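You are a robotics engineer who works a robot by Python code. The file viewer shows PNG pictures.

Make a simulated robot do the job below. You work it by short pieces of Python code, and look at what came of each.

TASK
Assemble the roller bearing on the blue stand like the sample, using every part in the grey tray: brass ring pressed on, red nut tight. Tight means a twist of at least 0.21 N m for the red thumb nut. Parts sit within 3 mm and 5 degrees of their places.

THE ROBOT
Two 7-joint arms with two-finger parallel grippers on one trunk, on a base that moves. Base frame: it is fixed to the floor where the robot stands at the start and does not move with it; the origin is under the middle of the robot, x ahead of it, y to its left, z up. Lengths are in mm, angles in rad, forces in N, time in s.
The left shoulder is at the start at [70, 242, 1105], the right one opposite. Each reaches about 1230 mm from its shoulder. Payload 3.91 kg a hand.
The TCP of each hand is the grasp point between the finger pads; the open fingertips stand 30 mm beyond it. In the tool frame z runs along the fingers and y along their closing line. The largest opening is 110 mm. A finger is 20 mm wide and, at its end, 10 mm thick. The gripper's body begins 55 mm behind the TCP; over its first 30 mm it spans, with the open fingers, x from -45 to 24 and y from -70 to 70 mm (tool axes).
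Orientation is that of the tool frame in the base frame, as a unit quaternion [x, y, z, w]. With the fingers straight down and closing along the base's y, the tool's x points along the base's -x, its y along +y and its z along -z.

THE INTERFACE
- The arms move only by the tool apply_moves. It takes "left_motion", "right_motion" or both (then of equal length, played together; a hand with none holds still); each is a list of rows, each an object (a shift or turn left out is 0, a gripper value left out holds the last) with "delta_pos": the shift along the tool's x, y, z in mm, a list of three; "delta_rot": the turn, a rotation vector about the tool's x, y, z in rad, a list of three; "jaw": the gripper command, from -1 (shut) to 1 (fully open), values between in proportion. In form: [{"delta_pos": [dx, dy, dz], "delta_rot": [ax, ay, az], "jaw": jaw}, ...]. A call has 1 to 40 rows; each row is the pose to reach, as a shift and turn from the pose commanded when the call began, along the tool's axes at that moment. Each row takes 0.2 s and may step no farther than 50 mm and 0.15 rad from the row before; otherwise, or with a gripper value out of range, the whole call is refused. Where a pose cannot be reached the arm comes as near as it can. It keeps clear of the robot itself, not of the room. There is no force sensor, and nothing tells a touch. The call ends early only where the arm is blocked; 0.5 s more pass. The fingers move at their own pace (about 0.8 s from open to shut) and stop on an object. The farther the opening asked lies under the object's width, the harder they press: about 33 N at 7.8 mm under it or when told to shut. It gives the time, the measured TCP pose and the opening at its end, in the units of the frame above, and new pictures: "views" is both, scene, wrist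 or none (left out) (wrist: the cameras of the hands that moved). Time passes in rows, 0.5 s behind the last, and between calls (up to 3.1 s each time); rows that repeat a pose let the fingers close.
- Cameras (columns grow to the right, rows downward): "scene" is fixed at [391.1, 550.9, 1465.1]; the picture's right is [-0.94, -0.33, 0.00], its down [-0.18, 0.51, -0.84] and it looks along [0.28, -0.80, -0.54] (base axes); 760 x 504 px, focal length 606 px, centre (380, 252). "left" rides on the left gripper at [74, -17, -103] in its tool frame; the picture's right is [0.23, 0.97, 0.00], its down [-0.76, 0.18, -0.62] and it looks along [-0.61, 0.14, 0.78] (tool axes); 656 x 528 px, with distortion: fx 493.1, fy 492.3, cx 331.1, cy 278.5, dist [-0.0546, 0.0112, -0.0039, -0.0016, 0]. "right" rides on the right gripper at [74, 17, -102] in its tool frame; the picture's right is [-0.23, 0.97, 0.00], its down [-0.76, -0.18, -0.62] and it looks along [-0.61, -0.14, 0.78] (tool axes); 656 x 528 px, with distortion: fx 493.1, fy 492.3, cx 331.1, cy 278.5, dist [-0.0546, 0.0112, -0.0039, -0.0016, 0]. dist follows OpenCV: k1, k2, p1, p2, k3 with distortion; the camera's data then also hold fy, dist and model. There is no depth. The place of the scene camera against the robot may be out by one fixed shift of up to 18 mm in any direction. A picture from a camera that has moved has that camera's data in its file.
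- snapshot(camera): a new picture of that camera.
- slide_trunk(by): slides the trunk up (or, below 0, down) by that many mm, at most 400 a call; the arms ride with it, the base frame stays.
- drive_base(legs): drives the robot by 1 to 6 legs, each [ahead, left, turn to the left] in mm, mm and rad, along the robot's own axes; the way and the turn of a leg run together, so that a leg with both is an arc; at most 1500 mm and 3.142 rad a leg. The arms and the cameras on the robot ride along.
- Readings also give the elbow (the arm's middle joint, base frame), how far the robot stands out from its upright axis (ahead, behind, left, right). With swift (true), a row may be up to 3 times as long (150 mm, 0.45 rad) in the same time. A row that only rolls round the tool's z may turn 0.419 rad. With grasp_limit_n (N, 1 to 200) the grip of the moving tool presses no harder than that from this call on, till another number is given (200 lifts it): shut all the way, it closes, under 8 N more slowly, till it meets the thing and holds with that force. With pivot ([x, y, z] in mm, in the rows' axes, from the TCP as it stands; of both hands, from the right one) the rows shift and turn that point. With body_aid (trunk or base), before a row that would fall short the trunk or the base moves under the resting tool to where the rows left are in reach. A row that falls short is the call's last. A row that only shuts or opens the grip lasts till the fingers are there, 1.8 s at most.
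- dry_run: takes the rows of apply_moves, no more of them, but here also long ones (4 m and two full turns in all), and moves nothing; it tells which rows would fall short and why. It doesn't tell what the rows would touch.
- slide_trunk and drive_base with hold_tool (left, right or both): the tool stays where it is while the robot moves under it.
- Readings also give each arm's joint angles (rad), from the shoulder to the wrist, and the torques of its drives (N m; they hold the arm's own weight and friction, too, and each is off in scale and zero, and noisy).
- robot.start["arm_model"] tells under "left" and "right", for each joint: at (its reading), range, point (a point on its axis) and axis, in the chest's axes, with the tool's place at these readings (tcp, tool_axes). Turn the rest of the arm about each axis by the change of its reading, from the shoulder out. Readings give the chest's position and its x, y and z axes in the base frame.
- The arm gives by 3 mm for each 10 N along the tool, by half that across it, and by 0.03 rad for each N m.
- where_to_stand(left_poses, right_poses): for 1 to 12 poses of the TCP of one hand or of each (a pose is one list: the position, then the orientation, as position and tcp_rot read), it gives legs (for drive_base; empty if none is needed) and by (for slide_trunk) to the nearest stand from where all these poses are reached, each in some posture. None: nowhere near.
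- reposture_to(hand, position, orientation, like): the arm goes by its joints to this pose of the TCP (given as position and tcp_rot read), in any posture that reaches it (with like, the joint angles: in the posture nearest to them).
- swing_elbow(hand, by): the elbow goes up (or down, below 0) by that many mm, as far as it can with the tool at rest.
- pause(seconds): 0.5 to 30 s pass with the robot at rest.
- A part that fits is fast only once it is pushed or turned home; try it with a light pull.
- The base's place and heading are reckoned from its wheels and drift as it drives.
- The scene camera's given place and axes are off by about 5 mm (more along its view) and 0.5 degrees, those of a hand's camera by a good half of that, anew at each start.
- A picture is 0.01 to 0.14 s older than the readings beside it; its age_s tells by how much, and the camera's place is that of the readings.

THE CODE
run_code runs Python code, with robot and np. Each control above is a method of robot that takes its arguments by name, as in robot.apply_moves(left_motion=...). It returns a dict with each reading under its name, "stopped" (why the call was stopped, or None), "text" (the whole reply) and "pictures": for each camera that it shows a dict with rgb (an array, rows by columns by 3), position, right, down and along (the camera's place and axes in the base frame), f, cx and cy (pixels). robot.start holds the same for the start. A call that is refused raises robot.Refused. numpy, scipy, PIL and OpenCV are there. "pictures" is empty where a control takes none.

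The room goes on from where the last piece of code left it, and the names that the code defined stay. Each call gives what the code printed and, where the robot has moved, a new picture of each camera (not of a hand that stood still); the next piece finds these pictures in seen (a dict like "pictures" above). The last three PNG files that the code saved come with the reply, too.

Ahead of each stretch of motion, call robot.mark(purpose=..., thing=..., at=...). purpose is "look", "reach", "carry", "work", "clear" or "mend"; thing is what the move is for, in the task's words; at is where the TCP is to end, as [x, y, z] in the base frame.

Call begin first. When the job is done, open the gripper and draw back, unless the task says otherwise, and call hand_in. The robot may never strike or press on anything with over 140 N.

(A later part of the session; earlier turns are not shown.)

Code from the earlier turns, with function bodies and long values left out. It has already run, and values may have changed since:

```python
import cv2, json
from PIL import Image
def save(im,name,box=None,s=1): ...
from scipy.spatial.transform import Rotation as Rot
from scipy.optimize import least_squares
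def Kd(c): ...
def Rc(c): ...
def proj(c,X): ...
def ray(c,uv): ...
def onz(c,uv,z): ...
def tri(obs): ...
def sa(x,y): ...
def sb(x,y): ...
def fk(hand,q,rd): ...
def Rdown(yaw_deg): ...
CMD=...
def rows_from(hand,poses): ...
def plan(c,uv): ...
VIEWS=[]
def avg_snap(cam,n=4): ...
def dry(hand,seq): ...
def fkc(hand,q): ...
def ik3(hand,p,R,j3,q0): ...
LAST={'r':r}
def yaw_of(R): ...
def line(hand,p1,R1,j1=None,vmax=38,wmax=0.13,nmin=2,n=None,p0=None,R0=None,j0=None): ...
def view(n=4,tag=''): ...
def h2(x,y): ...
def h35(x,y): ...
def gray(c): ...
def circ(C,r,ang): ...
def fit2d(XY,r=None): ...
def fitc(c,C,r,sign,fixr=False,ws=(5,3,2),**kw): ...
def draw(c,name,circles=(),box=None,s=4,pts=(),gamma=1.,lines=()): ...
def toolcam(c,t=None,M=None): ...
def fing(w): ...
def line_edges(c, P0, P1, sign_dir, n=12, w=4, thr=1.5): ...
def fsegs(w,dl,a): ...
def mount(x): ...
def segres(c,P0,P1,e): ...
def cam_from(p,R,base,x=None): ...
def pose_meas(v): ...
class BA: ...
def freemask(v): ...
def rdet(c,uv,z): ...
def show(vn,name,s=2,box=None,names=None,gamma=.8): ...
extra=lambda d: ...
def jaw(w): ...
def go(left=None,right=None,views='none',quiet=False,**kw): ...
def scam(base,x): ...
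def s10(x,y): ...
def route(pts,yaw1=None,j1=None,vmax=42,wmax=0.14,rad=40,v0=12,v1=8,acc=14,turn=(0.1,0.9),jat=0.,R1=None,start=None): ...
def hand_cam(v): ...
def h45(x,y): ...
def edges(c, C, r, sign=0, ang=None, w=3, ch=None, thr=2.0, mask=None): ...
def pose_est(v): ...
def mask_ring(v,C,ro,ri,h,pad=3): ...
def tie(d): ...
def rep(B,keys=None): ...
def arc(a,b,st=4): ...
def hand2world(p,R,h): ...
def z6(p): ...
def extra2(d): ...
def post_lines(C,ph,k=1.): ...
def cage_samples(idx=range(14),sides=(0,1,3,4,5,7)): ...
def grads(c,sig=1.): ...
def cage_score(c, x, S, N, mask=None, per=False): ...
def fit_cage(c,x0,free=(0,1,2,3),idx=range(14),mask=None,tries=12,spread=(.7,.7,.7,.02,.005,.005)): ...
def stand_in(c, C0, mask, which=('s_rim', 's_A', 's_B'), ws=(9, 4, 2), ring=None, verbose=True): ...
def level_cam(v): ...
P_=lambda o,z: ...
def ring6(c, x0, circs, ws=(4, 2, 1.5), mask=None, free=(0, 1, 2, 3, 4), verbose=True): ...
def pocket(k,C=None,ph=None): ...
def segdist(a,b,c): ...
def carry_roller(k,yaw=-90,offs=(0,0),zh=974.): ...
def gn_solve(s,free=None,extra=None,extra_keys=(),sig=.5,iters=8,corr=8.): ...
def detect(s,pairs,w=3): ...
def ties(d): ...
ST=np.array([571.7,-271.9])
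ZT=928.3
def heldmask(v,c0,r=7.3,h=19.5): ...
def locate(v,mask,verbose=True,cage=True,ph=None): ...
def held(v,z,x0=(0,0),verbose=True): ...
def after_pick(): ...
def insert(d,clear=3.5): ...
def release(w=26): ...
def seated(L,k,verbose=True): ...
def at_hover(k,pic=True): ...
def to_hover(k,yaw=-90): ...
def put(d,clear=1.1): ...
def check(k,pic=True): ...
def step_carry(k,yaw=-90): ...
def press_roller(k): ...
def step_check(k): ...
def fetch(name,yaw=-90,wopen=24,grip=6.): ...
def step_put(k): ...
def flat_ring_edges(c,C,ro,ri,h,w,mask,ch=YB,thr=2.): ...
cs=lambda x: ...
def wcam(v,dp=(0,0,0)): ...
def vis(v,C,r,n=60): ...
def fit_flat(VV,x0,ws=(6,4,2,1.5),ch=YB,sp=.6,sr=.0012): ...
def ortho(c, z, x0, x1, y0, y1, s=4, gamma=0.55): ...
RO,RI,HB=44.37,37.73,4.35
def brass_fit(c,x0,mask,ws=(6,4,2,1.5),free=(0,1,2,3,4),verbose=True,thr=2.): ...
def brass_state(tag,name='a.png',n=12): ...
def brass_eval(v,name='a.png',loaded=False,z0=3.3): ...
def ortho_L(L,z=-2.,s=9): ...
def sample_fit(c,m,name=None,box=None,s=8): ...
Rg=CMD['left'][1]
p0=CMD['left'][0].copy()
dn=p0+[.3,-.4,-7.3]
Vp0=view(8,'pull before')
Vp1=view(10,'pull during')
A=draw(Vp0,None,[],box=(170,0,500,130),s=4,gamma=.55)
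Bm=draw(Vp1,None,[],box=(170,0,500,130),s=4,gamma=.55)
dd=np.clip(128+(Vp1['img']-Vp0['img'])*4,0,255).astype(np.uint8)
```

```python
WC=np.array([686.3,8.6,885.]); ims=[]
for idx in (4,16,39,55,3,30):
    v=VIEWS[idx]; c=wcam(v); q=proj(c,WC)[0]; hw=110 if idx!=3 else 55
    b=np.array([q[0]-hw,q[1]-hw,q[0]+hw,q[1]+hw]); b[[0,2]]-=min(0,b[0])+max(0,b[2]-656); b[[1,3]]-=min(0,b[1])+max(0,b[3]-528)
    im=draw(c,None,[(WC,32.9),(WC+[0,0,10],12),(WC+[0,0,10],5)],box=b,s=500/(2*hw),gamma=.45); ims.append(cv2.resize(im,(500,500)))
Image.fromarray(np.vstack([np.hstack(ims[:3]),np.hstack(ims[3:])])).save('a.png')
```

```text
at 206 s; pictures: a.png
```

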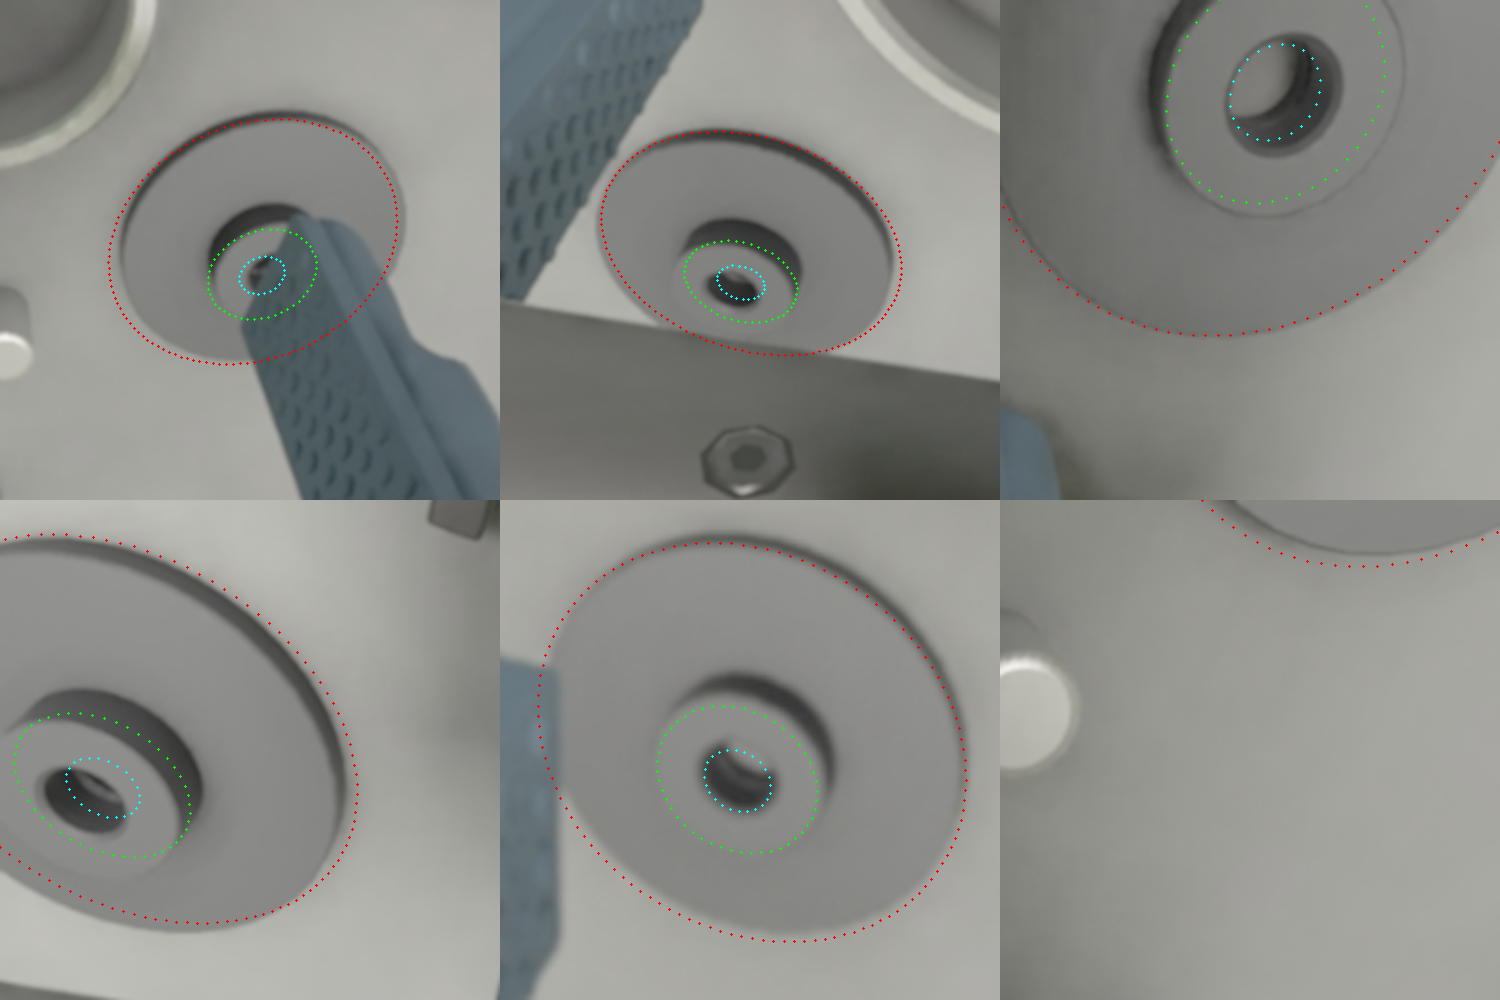

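```python
def rev_edges(c,xy,P,items,w,mask):
    out=[]
    for it in items:
        r,z=P[it[0]],P[it[1]]; a=np.arange(0,360,3. if r>20 else 6.); n=np.c_[np.cos(np.radians(a)),np.sin(np.radians(a))]
        dv=c['position'][:2]-(xy+r*n); f=(n*dv).sum(1)/np.linalg.norm(np.c_[dv,np.full(len(dv),c['position'][2]-z)],axis=1)
        sel={'near':f>.2,'far':f<-.05,'all':f>-9,'nearall':f>.02}[it[3]]
        out.append(edges(c,np.r_[xy,z],r,it[2],ang=np.radians(a[sel]),w=w,mask=mask,**(it[4] if len(it)>4 else dict(thr=1.2)))[0] if sel.sum() else np.zeros((0,2)))
    return out
def fit_rev(VV,xy,P,items,ws=(6,4,2,1.5),sp=.6,sr=.0012,fix=()):
    names=[k for k in P if k not in fix]; nP=len(names)+2
    x=np.r_[xy,[P[k] for k in names],np.zeros(6*len(VV))]; base=[(pose_est(v) if 'cmd' in v else pose_meas(v)[:2]) for v in VV]; x00=x.copy()
    cam=lambda i,x:cam_from(base[i][0]+x[nP+6*i:nP+3+6*i],Rot.from_rotvec(x[nP+3+6*i:nP+6+6*i]*sr)*base[i][1],VV[i])
    PP=lambda x:{**P,**dict(zip(names,x[2:nP]))}
    for w in ws:
        EE=[rev_edges(cam(i,x),x[:2],PP(x),items,w,freemask(v)) for i,v in enumerate(VV)]
        def f(x):
            R_=[]; Q=PP(x)
            for i,v in enumerate(VV):
                c=cam(i,x); sc=np.linalg.norm(c['position']-np.r_[x[:2],Q[items[0][1]]])/493*.4
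                for it,e in zip(items,EE[i]):
                    if len(e): R_.append((np.linalg.norm(onz(c,e,Q[it[1]])[:,:2]-x[:2],axis=1)-Q[it[0]])/sc)
            r_=np.concatenate(R_); D=x[nP:].reshape(-1,6); return np.r_[np.sign(r_)*np.sqrt(np.log1p(r_**2))*.5,(D[:,:3]/sp).ravel(),D[:,3:].ravel(),(x-x00)[:nP]/10]
        o=least_squares(f,x); x=o.x
    sd=np.sqrt(np.diag(np.linalg.inv(o.jac.T@o.jac)))
    print('xy',x[:2].round(2),sd[:2].round(2),{k:(round(float(x[2+i]),2),round(float(sd[2+i]),2)) for i,k in enumerate(names)}); print(x[nP:].reshape(-1,6)[:,:3].round(2).tolist(),[[len(e) for e in E] for E in EE])
    return x[:2],PP(x),[cam(i,x) for i in range(len(VV))]
WI=[('rf','zf',1,'far'),('rf','z0',1,'near'),('rf','zf',-1,'near'),('rh','zh',-1,'near'),('rh','zf',1,'near'),('rb','zh',1,'all')]
WP=dict(rf=32.,zf=887.5,z0=883.5,rh=12.3,zh=897.,rb=5.9)
VW=[VIEWS[i] for i in (4,16,39,55,3)]
wxy,WP,cw=fit_rev(VW,np.array([685.3,9.5]),WP,WI,ws=(5,4,3,2,1.5))
def show(cams,xy,circles,hw=110,name='a.png',gamma=.45):
    ims=[]
    for c in cams:
        C=np.r_[xy,circles[0][0][2]]; q=proj(c,C)[0]; h=hw*160/np.linalg.norm(c['position']-C)
        b=np.array([q[0]-h,q[1]-h,q[0]+h,q[1]+h]); b[[0,2]]-=min(0,b[0])+max(0,b[2]-656); b[[1,3]]-=min(0,b[1])+max(0,b[3]-528)
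        ims.append(cv2.resize(draw(c,None,circles,box=b,s=500/(2*h),gamma=gamma),(500,500)))
    while len(ims)%3: ims.append(ims[0]*0)
    Image.fromarray(np.vstack([np.hstack(ims[i:i+3]) for i in range(0,len(ims),3)])).save(name)
show(cw,wxy,[(np.r_[wxy,WP[z]],WP[r]) for r,z in (('rf','zf'),('rf','z0'),('rh','zh'),('rh','zf'),('rb','zh'))],hw=135)
```

```text
xy [685.01  10.04] [0.32 0.37] {'rf': (31.72, 0.09), 'zf': (889.93, 0.57), 'z0': (884.84, 0.59), 'rh': (12.38, 0.05), 'zh': (899.06, 0.55), 'rb': (5.72, 0.04)}
[[0.04, -1.39, 0.44], [0.37, 1.05, 0.37], [0.0, 0.53, -1.06], [-0.77, 0.71, -0.1], [0.37, -0.91, 0.34]] [[36, 38, 39, 13, 16, 0], [24, 41, 42, 24, 24, 60], [56, 0, 0, 5, 5, 45], [34, 38, 37, 23, 22, 51], [42, 36, 36, 21, 20, 58]]
at 206 s; pictures: a.png
```

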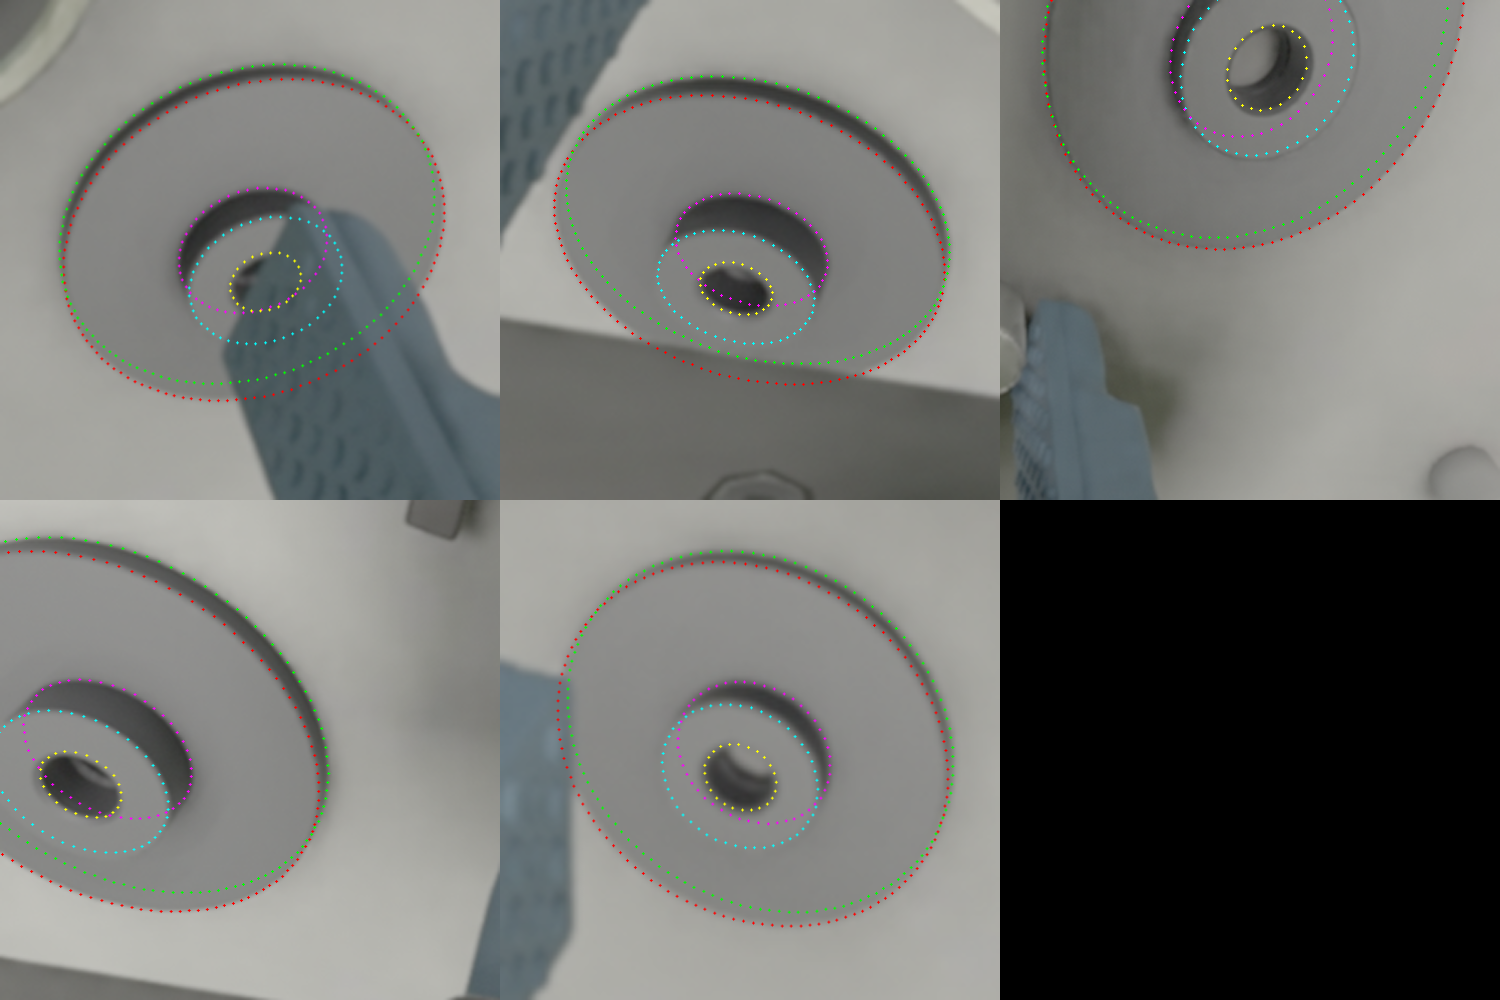

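```python
RD=(1,-.5,-.5)
NI=[('ro','zt',-1,'far',dict(ch=RD,thr=2)),('ro','z0',-1,'near',dict(ch=RD,thr=1.5)),('rt','zt',-1,'near',dict(ch=(1,0,0),thr=2)),('rb','zt',1,'all',dict(ch=(1,0,0),thr=2))]
NP=dict(ro=16.2,zt=900.5,z0=885.,rt=16.,rb=5.4)
VN=[VIEWS[i] for i in (0,49,52,55,72,12)]
nxy,NP,cn=fit_rev(VN,np.array([871.3,-11.8]),NP,NI,ws=(7,5,3,2,1.5))
show(cn,nxy,[(np.r_[nxy,NP[z]],NP[r]) for r,z in (('ro','zt'),('ro','z0'),('rb','zt'))],hw=75,gamma=.6)
```

```text
xy [870.99 -11.42] [0.34 0.36] {'ro': (16.22, 0.07), 'zt': (901.07, 0.56), 'z0': (885.0, 10.0), 'rt': (15.67, 0.08), 'rb': (5.29, 0.03)}
[[0.16, -0.62, 0.29], [0.05, 0.05, -0.1], [0.2, 0.26, 0.1], [-0.24, 0.4, -0.15], [-0.19, -0.16, -0.18], [0.04, 0.07, 0.05]] [[29, 0, 21, 60], [31, 0, 21, 52], [29, 0, 15, 53], [12, 0, 23, 60], [26, 0, 16, 58], [17, 0, 0, 0]]
at 206 s; pictures: a.png
```

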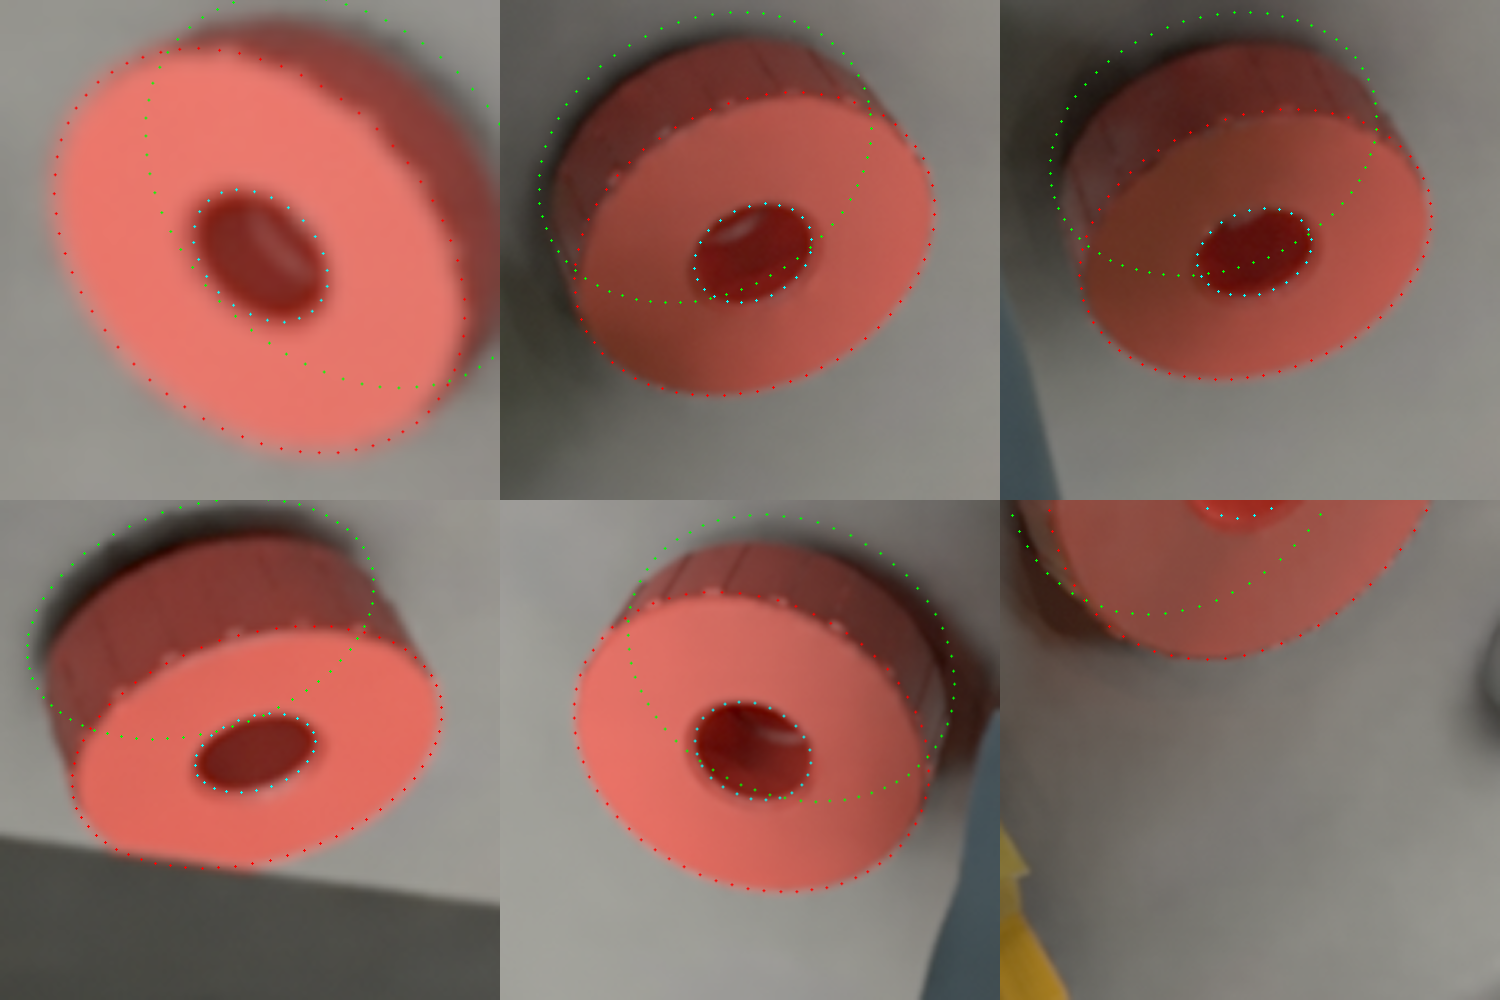

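```python
ids=[i for i,v in enumerate(VIEWS) if v.get('tag') in ('hover8','after8','hover10','after10','hover11','after11','hover9','after9','after7','after6','after12')]
SCs=[]
for i in ids:
    v=VIEWS[i]; v.pop('mask',None); m=freemask(v).copy(); L=locate(v,m,cage=False,verbose=False); c=dict(L['l']); c['position']=c['position']-L['stand']+[0,0,ZT]; c['m']=m; SCs.append(c)
ims=[]
for c in SCs[:12]:
    q=proj(c,[0,0,955])[0]; b=np.array([q[0]-50,q[1]-60,q[0]+50,q[1]+40]); b[[1,3]]-=min(0,b[1])
    ims.append(cv2.resize(draw(c,None,[(np.array([0,0,960.]),4.5),(np.array([0,0,940.]),4.5)],box=b,s=4,gamma=.6),(400,400)))
while len(ims)%4: ims.append(ims[0]*0)
Image.fromarray(np.vstack([np.hstack(ims[i:i+4]) for i in range(0,len(ims),4)])).save('a.png'); print([VIEWS[i]['tag'] for i in ids])
```

```text
['hover9', 'hover9', 'after9', 'after12', 'after6', 'after6', 'after7', 'hover8', 'after8', 'hover10', 'after10', 'hover11', 'after11']
at 206 s; pictures: a.png
```

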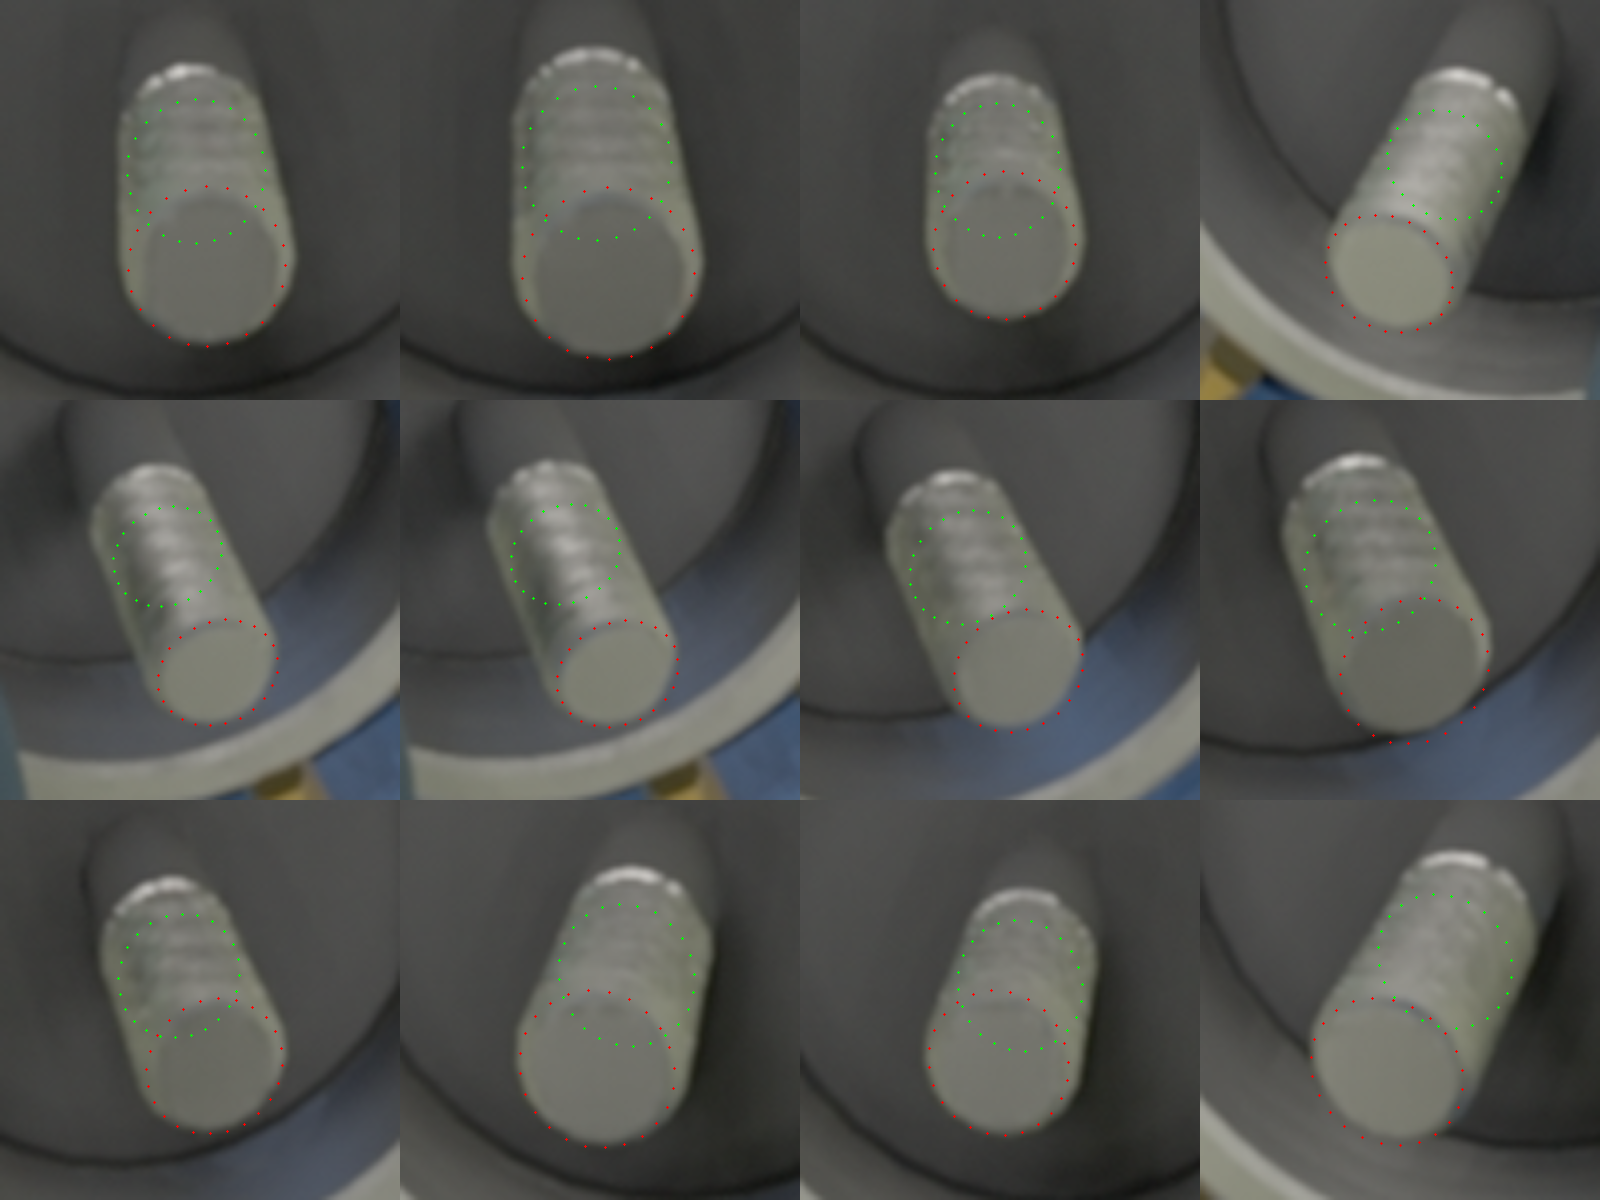

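```python
Rg=CMD['left'][1]; p=dn+[-.5,0,0]
robot.mark(purpose='clear',thing='brass ring',at=(p+[0,0,15]).tolist())
r=go([(p,Rg,None),(p,Rg,jaw(97))])
tg=np.array([686.0,9.0,922.5])
robot.mark(purpose='reach',thing='black washer',at=tg.tolist())
path=route([p+[0,0,30],[tg[0],tg[1],975],tg],yaw1=-90,j1=jaw(38),jat=70,vmax=47,rad=20,v0=8,v1=3.5,acc=11)
for q in path: print(q[0].round(1),q[2])
path+=[(path[-1][0],path[-1][1],jaw(17))]
r=go(path)
```

```text
t 207.1 pos [572.8, -271.6, 959.2] err [-0.2  0.8 -0.5] rot err mrad [ 4.2  4.2 -2.8] w 97.0 
  q [1.6, 0.04, -1.504, 1.784, 1.607, -1.635, 0.175] tq [47.57, 0.25, 18.84, 1.22, 0.09, 0.14, 0.04] elb [614.0, 224.1, 1125.4]
[ 573.  -272.4  966.8] None
[ 574.9 -267.8  982.4] None
[ 584.3 -244.2  988.2] None
[ 597.9 -210.4  986.5] -0.3090909090909091
[ 613.5 -171.6  984.4] -0.3090909090909091
[ 629.1 -132.8  982.4] -0.3090909090909091
[644.7 -94.  980.4] -0.3090909090909091
[660.2 -55.2 978.4] -0.3090909090909091
[675.8 -16.4 976.3] -0.3090909090909091
[685.2   7.1 961.1] -0.3090909090909091
[686.    9.  938.5] -0.3090909090909091
[686.    9.  925.6] -0.3090909090909091
[686.    9.  922.5] -0.3090909090909091
t 211.1 pos [686.5, 9.4, 922.0] err [ 0.5  0.4 -0.5] rot err mrad [-1.4  4.2 -4.2] w 25.0 
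  q [1.539, 0.552, -1.504, 1.946, 1.557, -1.623, -0.182] tq [48.79, 0.97, 19.46, 1.65, 0.08, 0.09, 0.01] elb [549.5, 495.3, 1095.2]
at 211 s; pictures: scene, left
```

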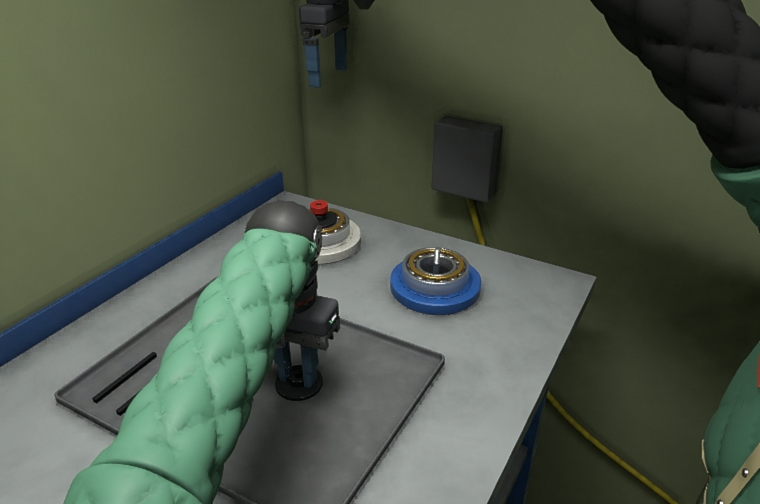

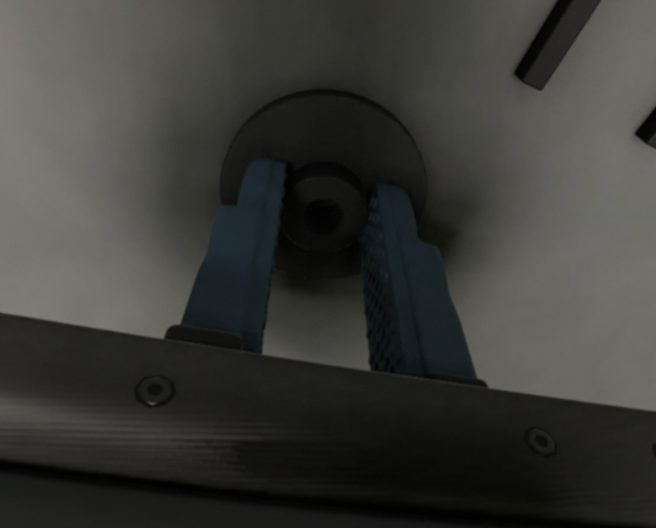

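```python
def rev6(c,x0,P,items,mask,zref,ws=(5,3,2,1.5),free=(0,1,2,3,4),verbose=True):
    x=np.array(x0,float); free=list(free); Q={k:(v-P[zref] if k[0]=='z' else v) for k,v in P.items()}
    def loc(x):
        R=Rot.from_rotvec([x[3],x[4],0]).inv(); d=dict(c); d['position']=R.apply(c['position']-x[:3]); d['right'],d['down'],d['along']=R.apply(Rc(c)); return d
    for w in ws:
        E=rev_edges(loc(x),np.zeros(2),Q,items,w,mask)
        def f(y):
            z=x.copy(); z[free]=y; d=loc(z)
            return np.concatenate([np.linalg.norm(onz(d,e,Q[it[1]])[:,:2],axis=1)-Q[it[0]] for it,e in zip(items,E) if len(e)])
        o=least_squares(f,x[free],loss='cauchy',f_scale=.1,x_scale=np.array([1,1,1,.02,.02])[free]); x[free]=o.x
    if verbose: print('  part',x[:3].round(2),'tilt deg',np.degrees(x[3:]).round(2),[len(e) for e in E],np.median(np.abs(o.fun)).round(3))
    return x
Vw=view(10,'washer gripped'); hw_=hand_cam(Vw); z=WP['zh']-pose_est(Vw)[0][2]; print(z,pose_est(Vw)[0])
xw2=rev6(hw_,[0,0,z,0,0],WP,WI,freemask(Vw),'zh',free=(0,1)); xw3=rev6(hw_,xw2,WP,WI,freemask(Vw),'zh',free=(0,1,2),ws=(2,1.5)); xw5=rev6(hw_,xw3,WP,WI,freemask(Vw),'zh',ws=(2,1.5))
wc=lambda C:[(C+[0,0,WP[z]-WP['zh']],WP[r]) for r,z in (('rf','zf'),('rf','z0'),('rh','zh'),('rh','zf'),('rb','zh'))]
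draw(hw_,'a.png',wc(xw3[:3]),box=(190,50,460,300),s=4.5,gamma=.45);
```

```text
-23.31643117163867 [685.78   9.21 922.38]
  part [  0.61   0.04 -23.32] tilt deg [0. 0.] [23, 23, 23, 18, 17, 35] 0.089
  part [  0.58   0.02 -23.25] tilt deg [0. 0.] [23, 23, 23, 18, 17, 36] 0.091
  part [  0.66  -0.   -23.46] tilt deg [ 0.38 -0.08] [23, 23, 22, 18, 17, 35] 0.086
at 211 s; pictures: a.png
```

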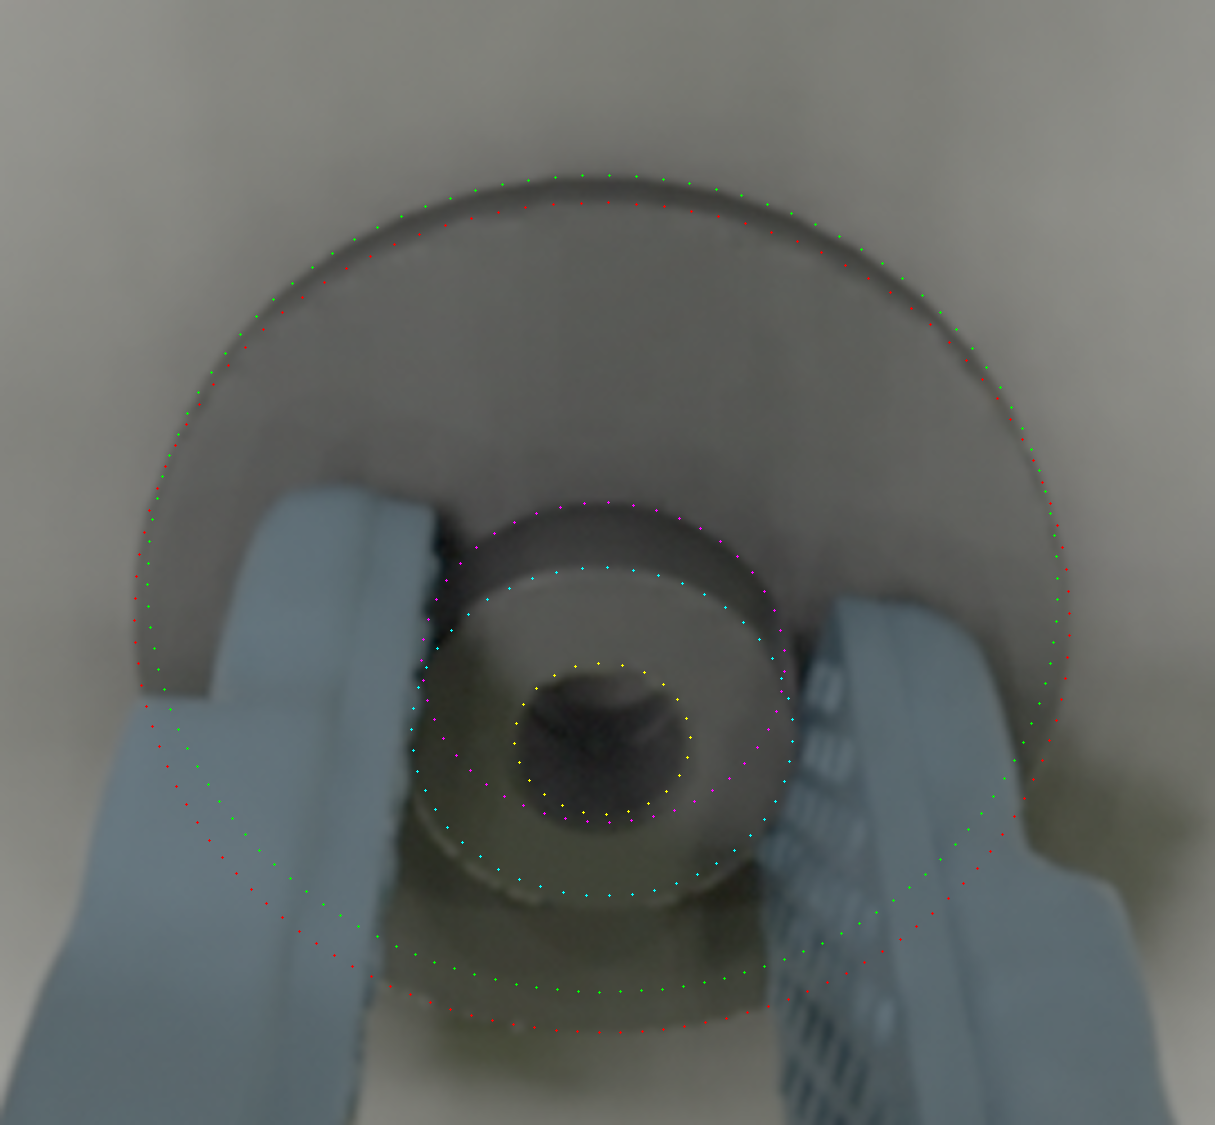

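```python
p0=CMD['left'][0].copy(); tg=np.array([573.1,-271.9,1003.])
robot.mark(purpose='carry',thing='black washer',at=[573.1,-271.9,966.5])
path=route([[p0[0],p0[1],975],[tg[0],tg[1],1022],tg],vmax=42,rad=20,v0=6,v1=3,acc=9)
for p in path: print(p[0].round(1),round(np.linalg.norm(p[0][:2]-ST),1))
r=go(path)
```

```text
[686.   9. 928.] 303.3
[686.    9.  941.9] 303.3
[685.3   7.3 963.8] 301.5
[676.  -15.8 979.1] 276.5
[661.7 -51.4 985.1] 238.2
[647.4 -86.9 991.1] 199.9
[ 633.2 -122.5  997. ] 161.6
[ 618.9 -158.  1002.9] 123.2
[ 604.6 -193.6 1008.9] 84.9
[ 591.3 -226.6 1014.4] 49.4
[ 581.1 -252.  1018.7] 22.0
[ 574.2 -269.2 1016.1] 3.7
[ 573.1 -271.9 1005.8] 1.4
[ 573.1 -271.9 1003. ] 1.4
t 215.0 pos [571.9, -271.5, 1003.2] err [-1.2  0.4  0.2] rot err mrad [ 0.   2.8 -4.2] w 25.0 
  q [1.642, 0.04, -1.459, 1.777, 1.658, -1.665, 0.173] tq [47.51, 1.08, 20.24, 0.5, 0.03, 0.07, 0.05] elb [609.0, 227.9, 1147.3]
at 215 s; pictures: scene, left
```

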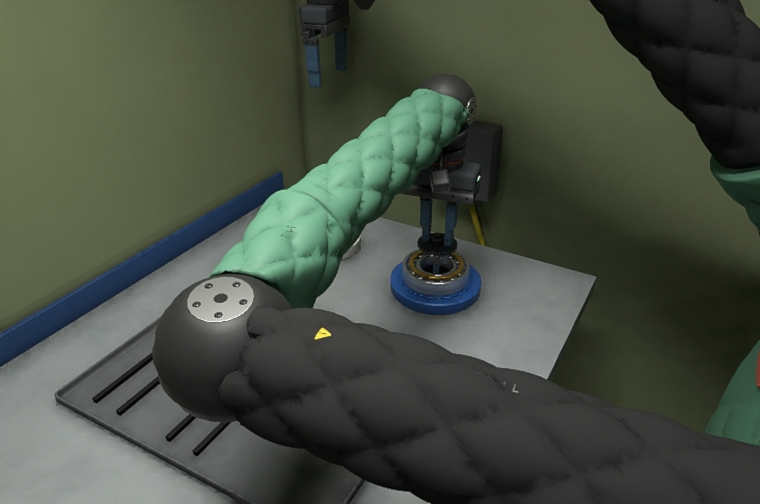

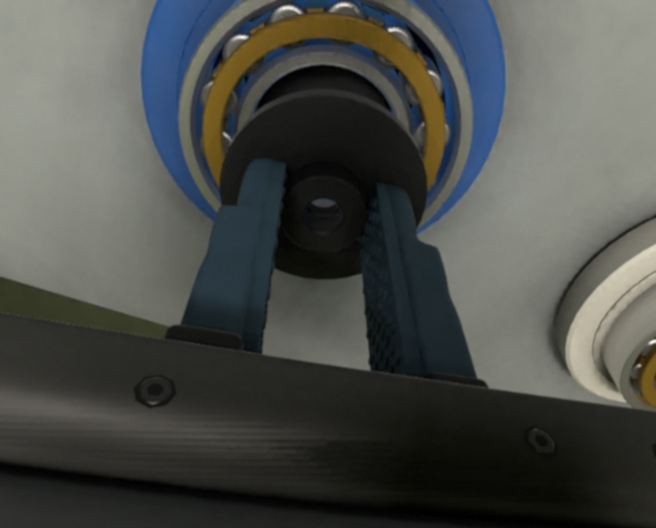

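```python
def washer_hover(tag,name='a.png'):
    v=view(10,tag); h=hand_cam(v); m0=freemask(v).copy()
    WI2=[('rf','zf',0,'far'),('rf','z0',1,'near'),('rf','zf',-1,'near'),('rh','zh',-1,'near'),('rh','zf',1,'near')]
    x=rev6(h,xw3,WP,WI2,m0,'zh',free=(0,1),ws=(2,1.5))
    mask_ring(v,x[:3]+[0,0,WP['zf']-WP['zh']],WP['rf']+.3,0,5.3,pad=2)
    L=locate(v,v['mask'],cage=False); b=hand2world(np.zeros(3),L['R'],x[:3]+[0,0,WP['z0']-WP['zh']])
    L['b']=b; L['x']=x; L['v']=v; L['m0']=m0
    print('washer bottom - stand',(b-L['stand']).round(2))
    q=proj(L['l'],L['stand'])[0]
    draw(L['l'],name,[(np.r_[L['outer'],L['stand'][2]-1.65],48.49),(np.r_[L['outer'],L['stand'][2]-.45],54.79),(b,WP['rf']),(b+[0,0,5.1],WP['rf']),(np.r_[L['stand'][:2],L['stand'][2]-28.1],75.14),(L['stand']+[.4,0,3.3],RO)],box=(q[0]-210,q[1]-190,q[0]+210,q[1]+190),s=3,gamma=.5)
    return L
Lw=washer_hover('washer hover')
```

```text
part [  0.49  -0.12 -23.25] tilt deg [0. 0.] [29, 0, 0, 18, 17] 0.058
 tcp [ 572.58 -271.43 1002.94] tcp-cmd [-0.52  0.47 -0.06] outer off [-0.54  0.7 ] inner off [0.17 0.03] [37, 22, 10, 30] 
washer bottom - stand [ 0.63 -0.04 37.17]
at 215 s; pictures: a.png
```

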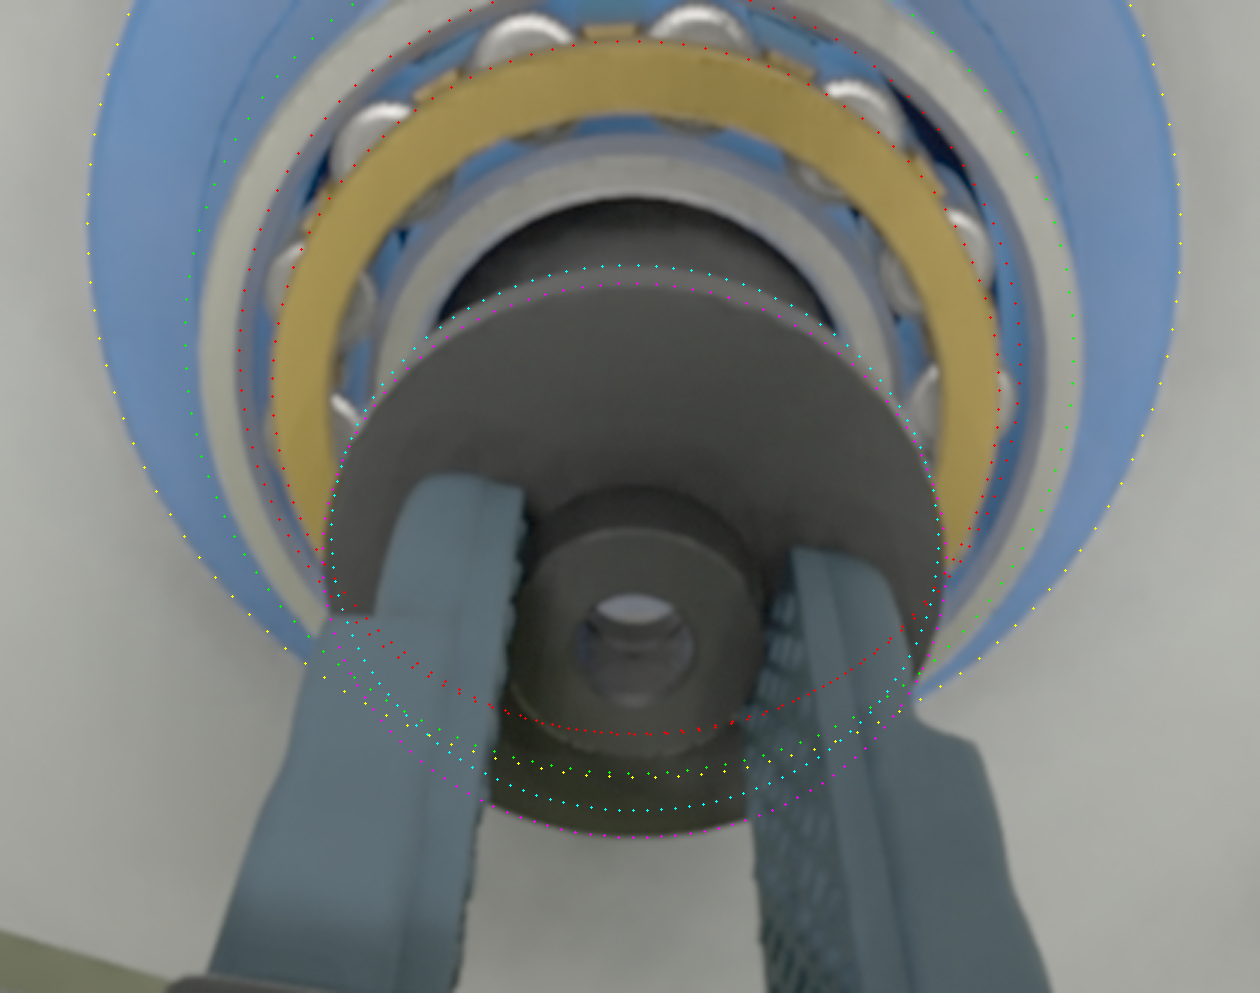

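```python
p0=CMD['left'][0].copy(); Rg=CMD['left'][1]; d=np.array([-.6,-.2,0]); T0=np.array(LAST['r']['left_joint torques'])
r=go([(p0+d+[0,0,-a],Rg,None) for a in (2,5,8.5,12)])
ez=r['left_position'][2]-CMD['left'][0][2]; dT=np.array(r['left_joint torques'])-T0; print(ez,dT)
if ez<2.2 and dT[2]>-3.2:
    r=go([(p0+d+[0,0,-a],Rg,None) for a in (18,26,32,35.5,37.3)])
    print(np.array(r['left_joint torques'])-T0)
```

```text
t 216.0 pos [572.3, -271.7, 989.9] err [-0.2  0.4 -1.1] rot err mrad [ 0.   2.8 -4.2] w 25.0 
  q [1.63, 0.038, -1.471, 1.78, 1.644, -1.658, 0.175] tq [49.0, -0.3, 20.37, 0.26, 0.13, 0.36, 0.03] elb [609.6, 228.3, 1143.4]
-1.1000000000000227 [ 1.49 -1.38  0.13 -0.24  0.1   0.29 -0.02]
t 217.3 pos [570.7, -270.7, 966.2] err [-1.8  1.4  0.5] rot err mrad [-1.4  4.2 -4.2] w 25.0 
  q [1.609, 0.044, -1.499, 1.789, 1.616, -1.632, 0.175] tq [46.06, 0.03, 17.44, 1.02, -0.09, 0.41, -0.04] elb [611.6, 229.2, 1131.0]
[-1.45 -1.05 -2.8   0.52 -0.12  0.34 -0.09]
at 217 s; pictures: scene, left
```

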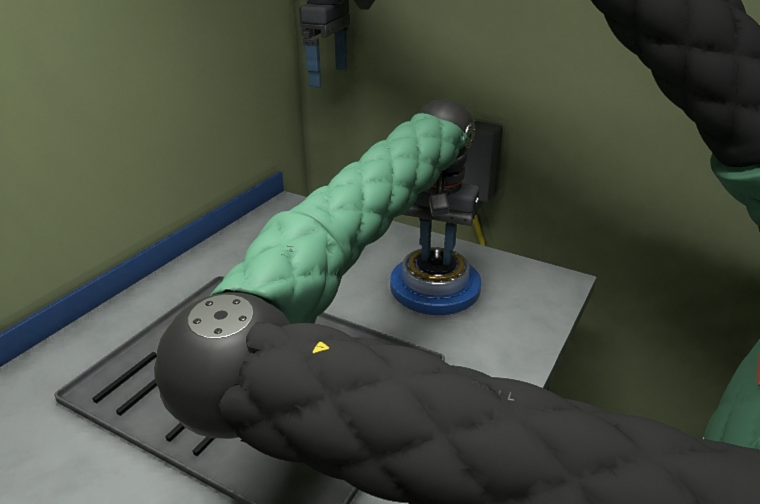

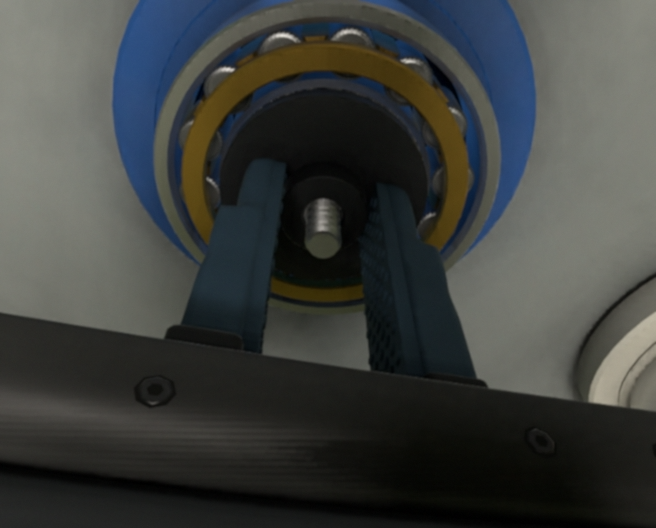

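```python
Lw2=washer_hover('washer down')
```

```text
part [  0.45  -0.11 -23.25] tilt deg [0. 0.] [20, 23, 0, 17, 14] 0.057
 tcp [ 571.66 -270.82  967.59] tcp-cmd [-0.84  1.28  1.89] outer off [1.03 0.02] inner off [0. 0.] [45, 36, 52] 
washer bottom - stand [-0.27  0.59  1.81]
at 217 s; pictures: a.png
```

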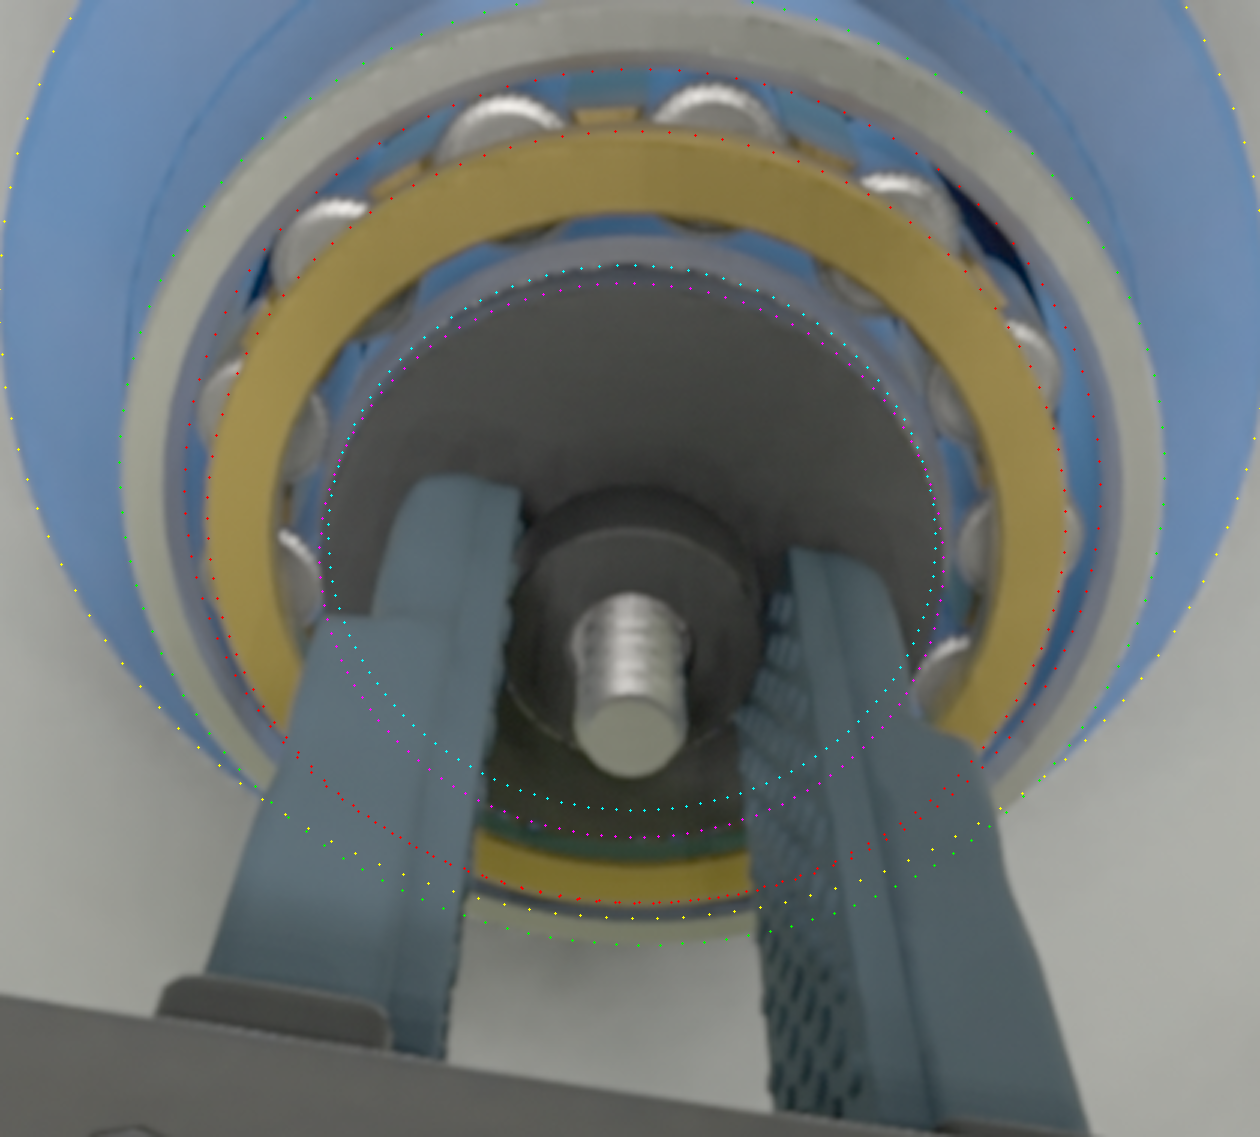

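```python
p0=CMD['left'][0].copy(); Rg=CMD['left'][1]
robot.mark(purpose='clear',thing='black washer',at=(p0+[0,0,35]).tolist())
r=go([(p0,Rg,jaw(46))])
s=robot.snapshot(camera='scene'); print([k for k in s])
```

```text
t 218.2 pos [570.8, -270.9, 965.2] err [-1.7  1.2 -0.5] rot err mrad [ 0.   2.8 -4.2] w 45.9 
  q [1.607, 0.042, -1.501, 1.789, 1.616, -1.632, 0.175] tq [47.72, 0.96, 19.12, 1.15, 0.14, 0.14, 0.09] elb [611.7, 227.9, 1132.2]
['stopped', 'text', 'taken', 'pictures']
at 218 s; pictures: scene, left
```

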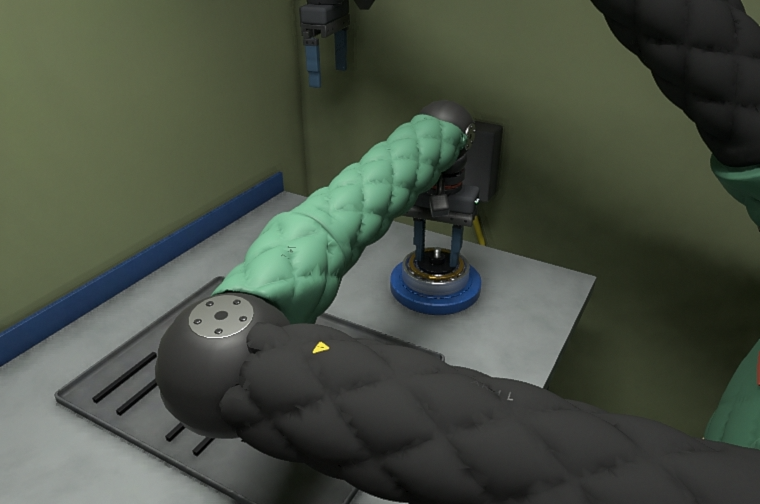

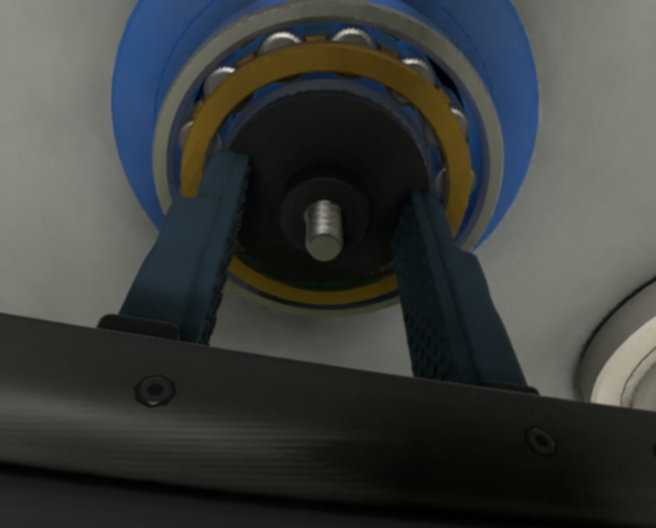

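```python
v=view(12,'washer free'); m0=freemask(v).copy(); mask_ring(v,xw3[:3]+[0,0,-9.1],WP['rf']+.3,0,5.3,pad=2)
L=locate(v,v['mask'],cage=False); l=L['l']
WI3=[('rf','zf',0,'far'),('rf','zf',0,'near'),('rh','zh',-1,'near'),('rh','zf',1,'near')]
x=rev6(l,np.r_[L['stand']+[0,0,15.8],0,0],WP,WI3,m0,'zh',free=(0,1,2),ws=(3,2,1.5)); print('hub top - stand',(x[:3]-L['stand']).round(2))
draw(l,'a.png',wc(x[:3]),box=(190,50,460,300),s=4.5,gamma=.45)
v=VIEWS[38]; c=wcam(v); xs_=sample_fit(c,freemask(v)); S_=np.r_[xs_[:2],ZT+xs_[2]]
draw(c,'b.png',[(S_+[0,0,0],WP['rf']),(S_+[0,0,(x[2]-L['stand'][2])-9.13],WP['rf'])],box=(580,290,656,420),s=9,gamma=.45)
```

```text
tcp [ 571.37 -271.34  965.76] tcp-cmd [-1.13  0.76  0.06] outer off [0.99 0.05] inner off [0. 0.] [41, 33, 53] 
  part [ -0.1   -0.11 -21.6 ] tilt deg [0. 0.] [14, 14, 19, 15] 0.095
hub top - stand [-0.42  0.45 15.86]
[ 811.72 -342.77    0.27] [50, 12, 30] 0.072 brass top above ZT [(np.float64(3.05), 33)]
at 218 s; pictures: a.png, b.png
```

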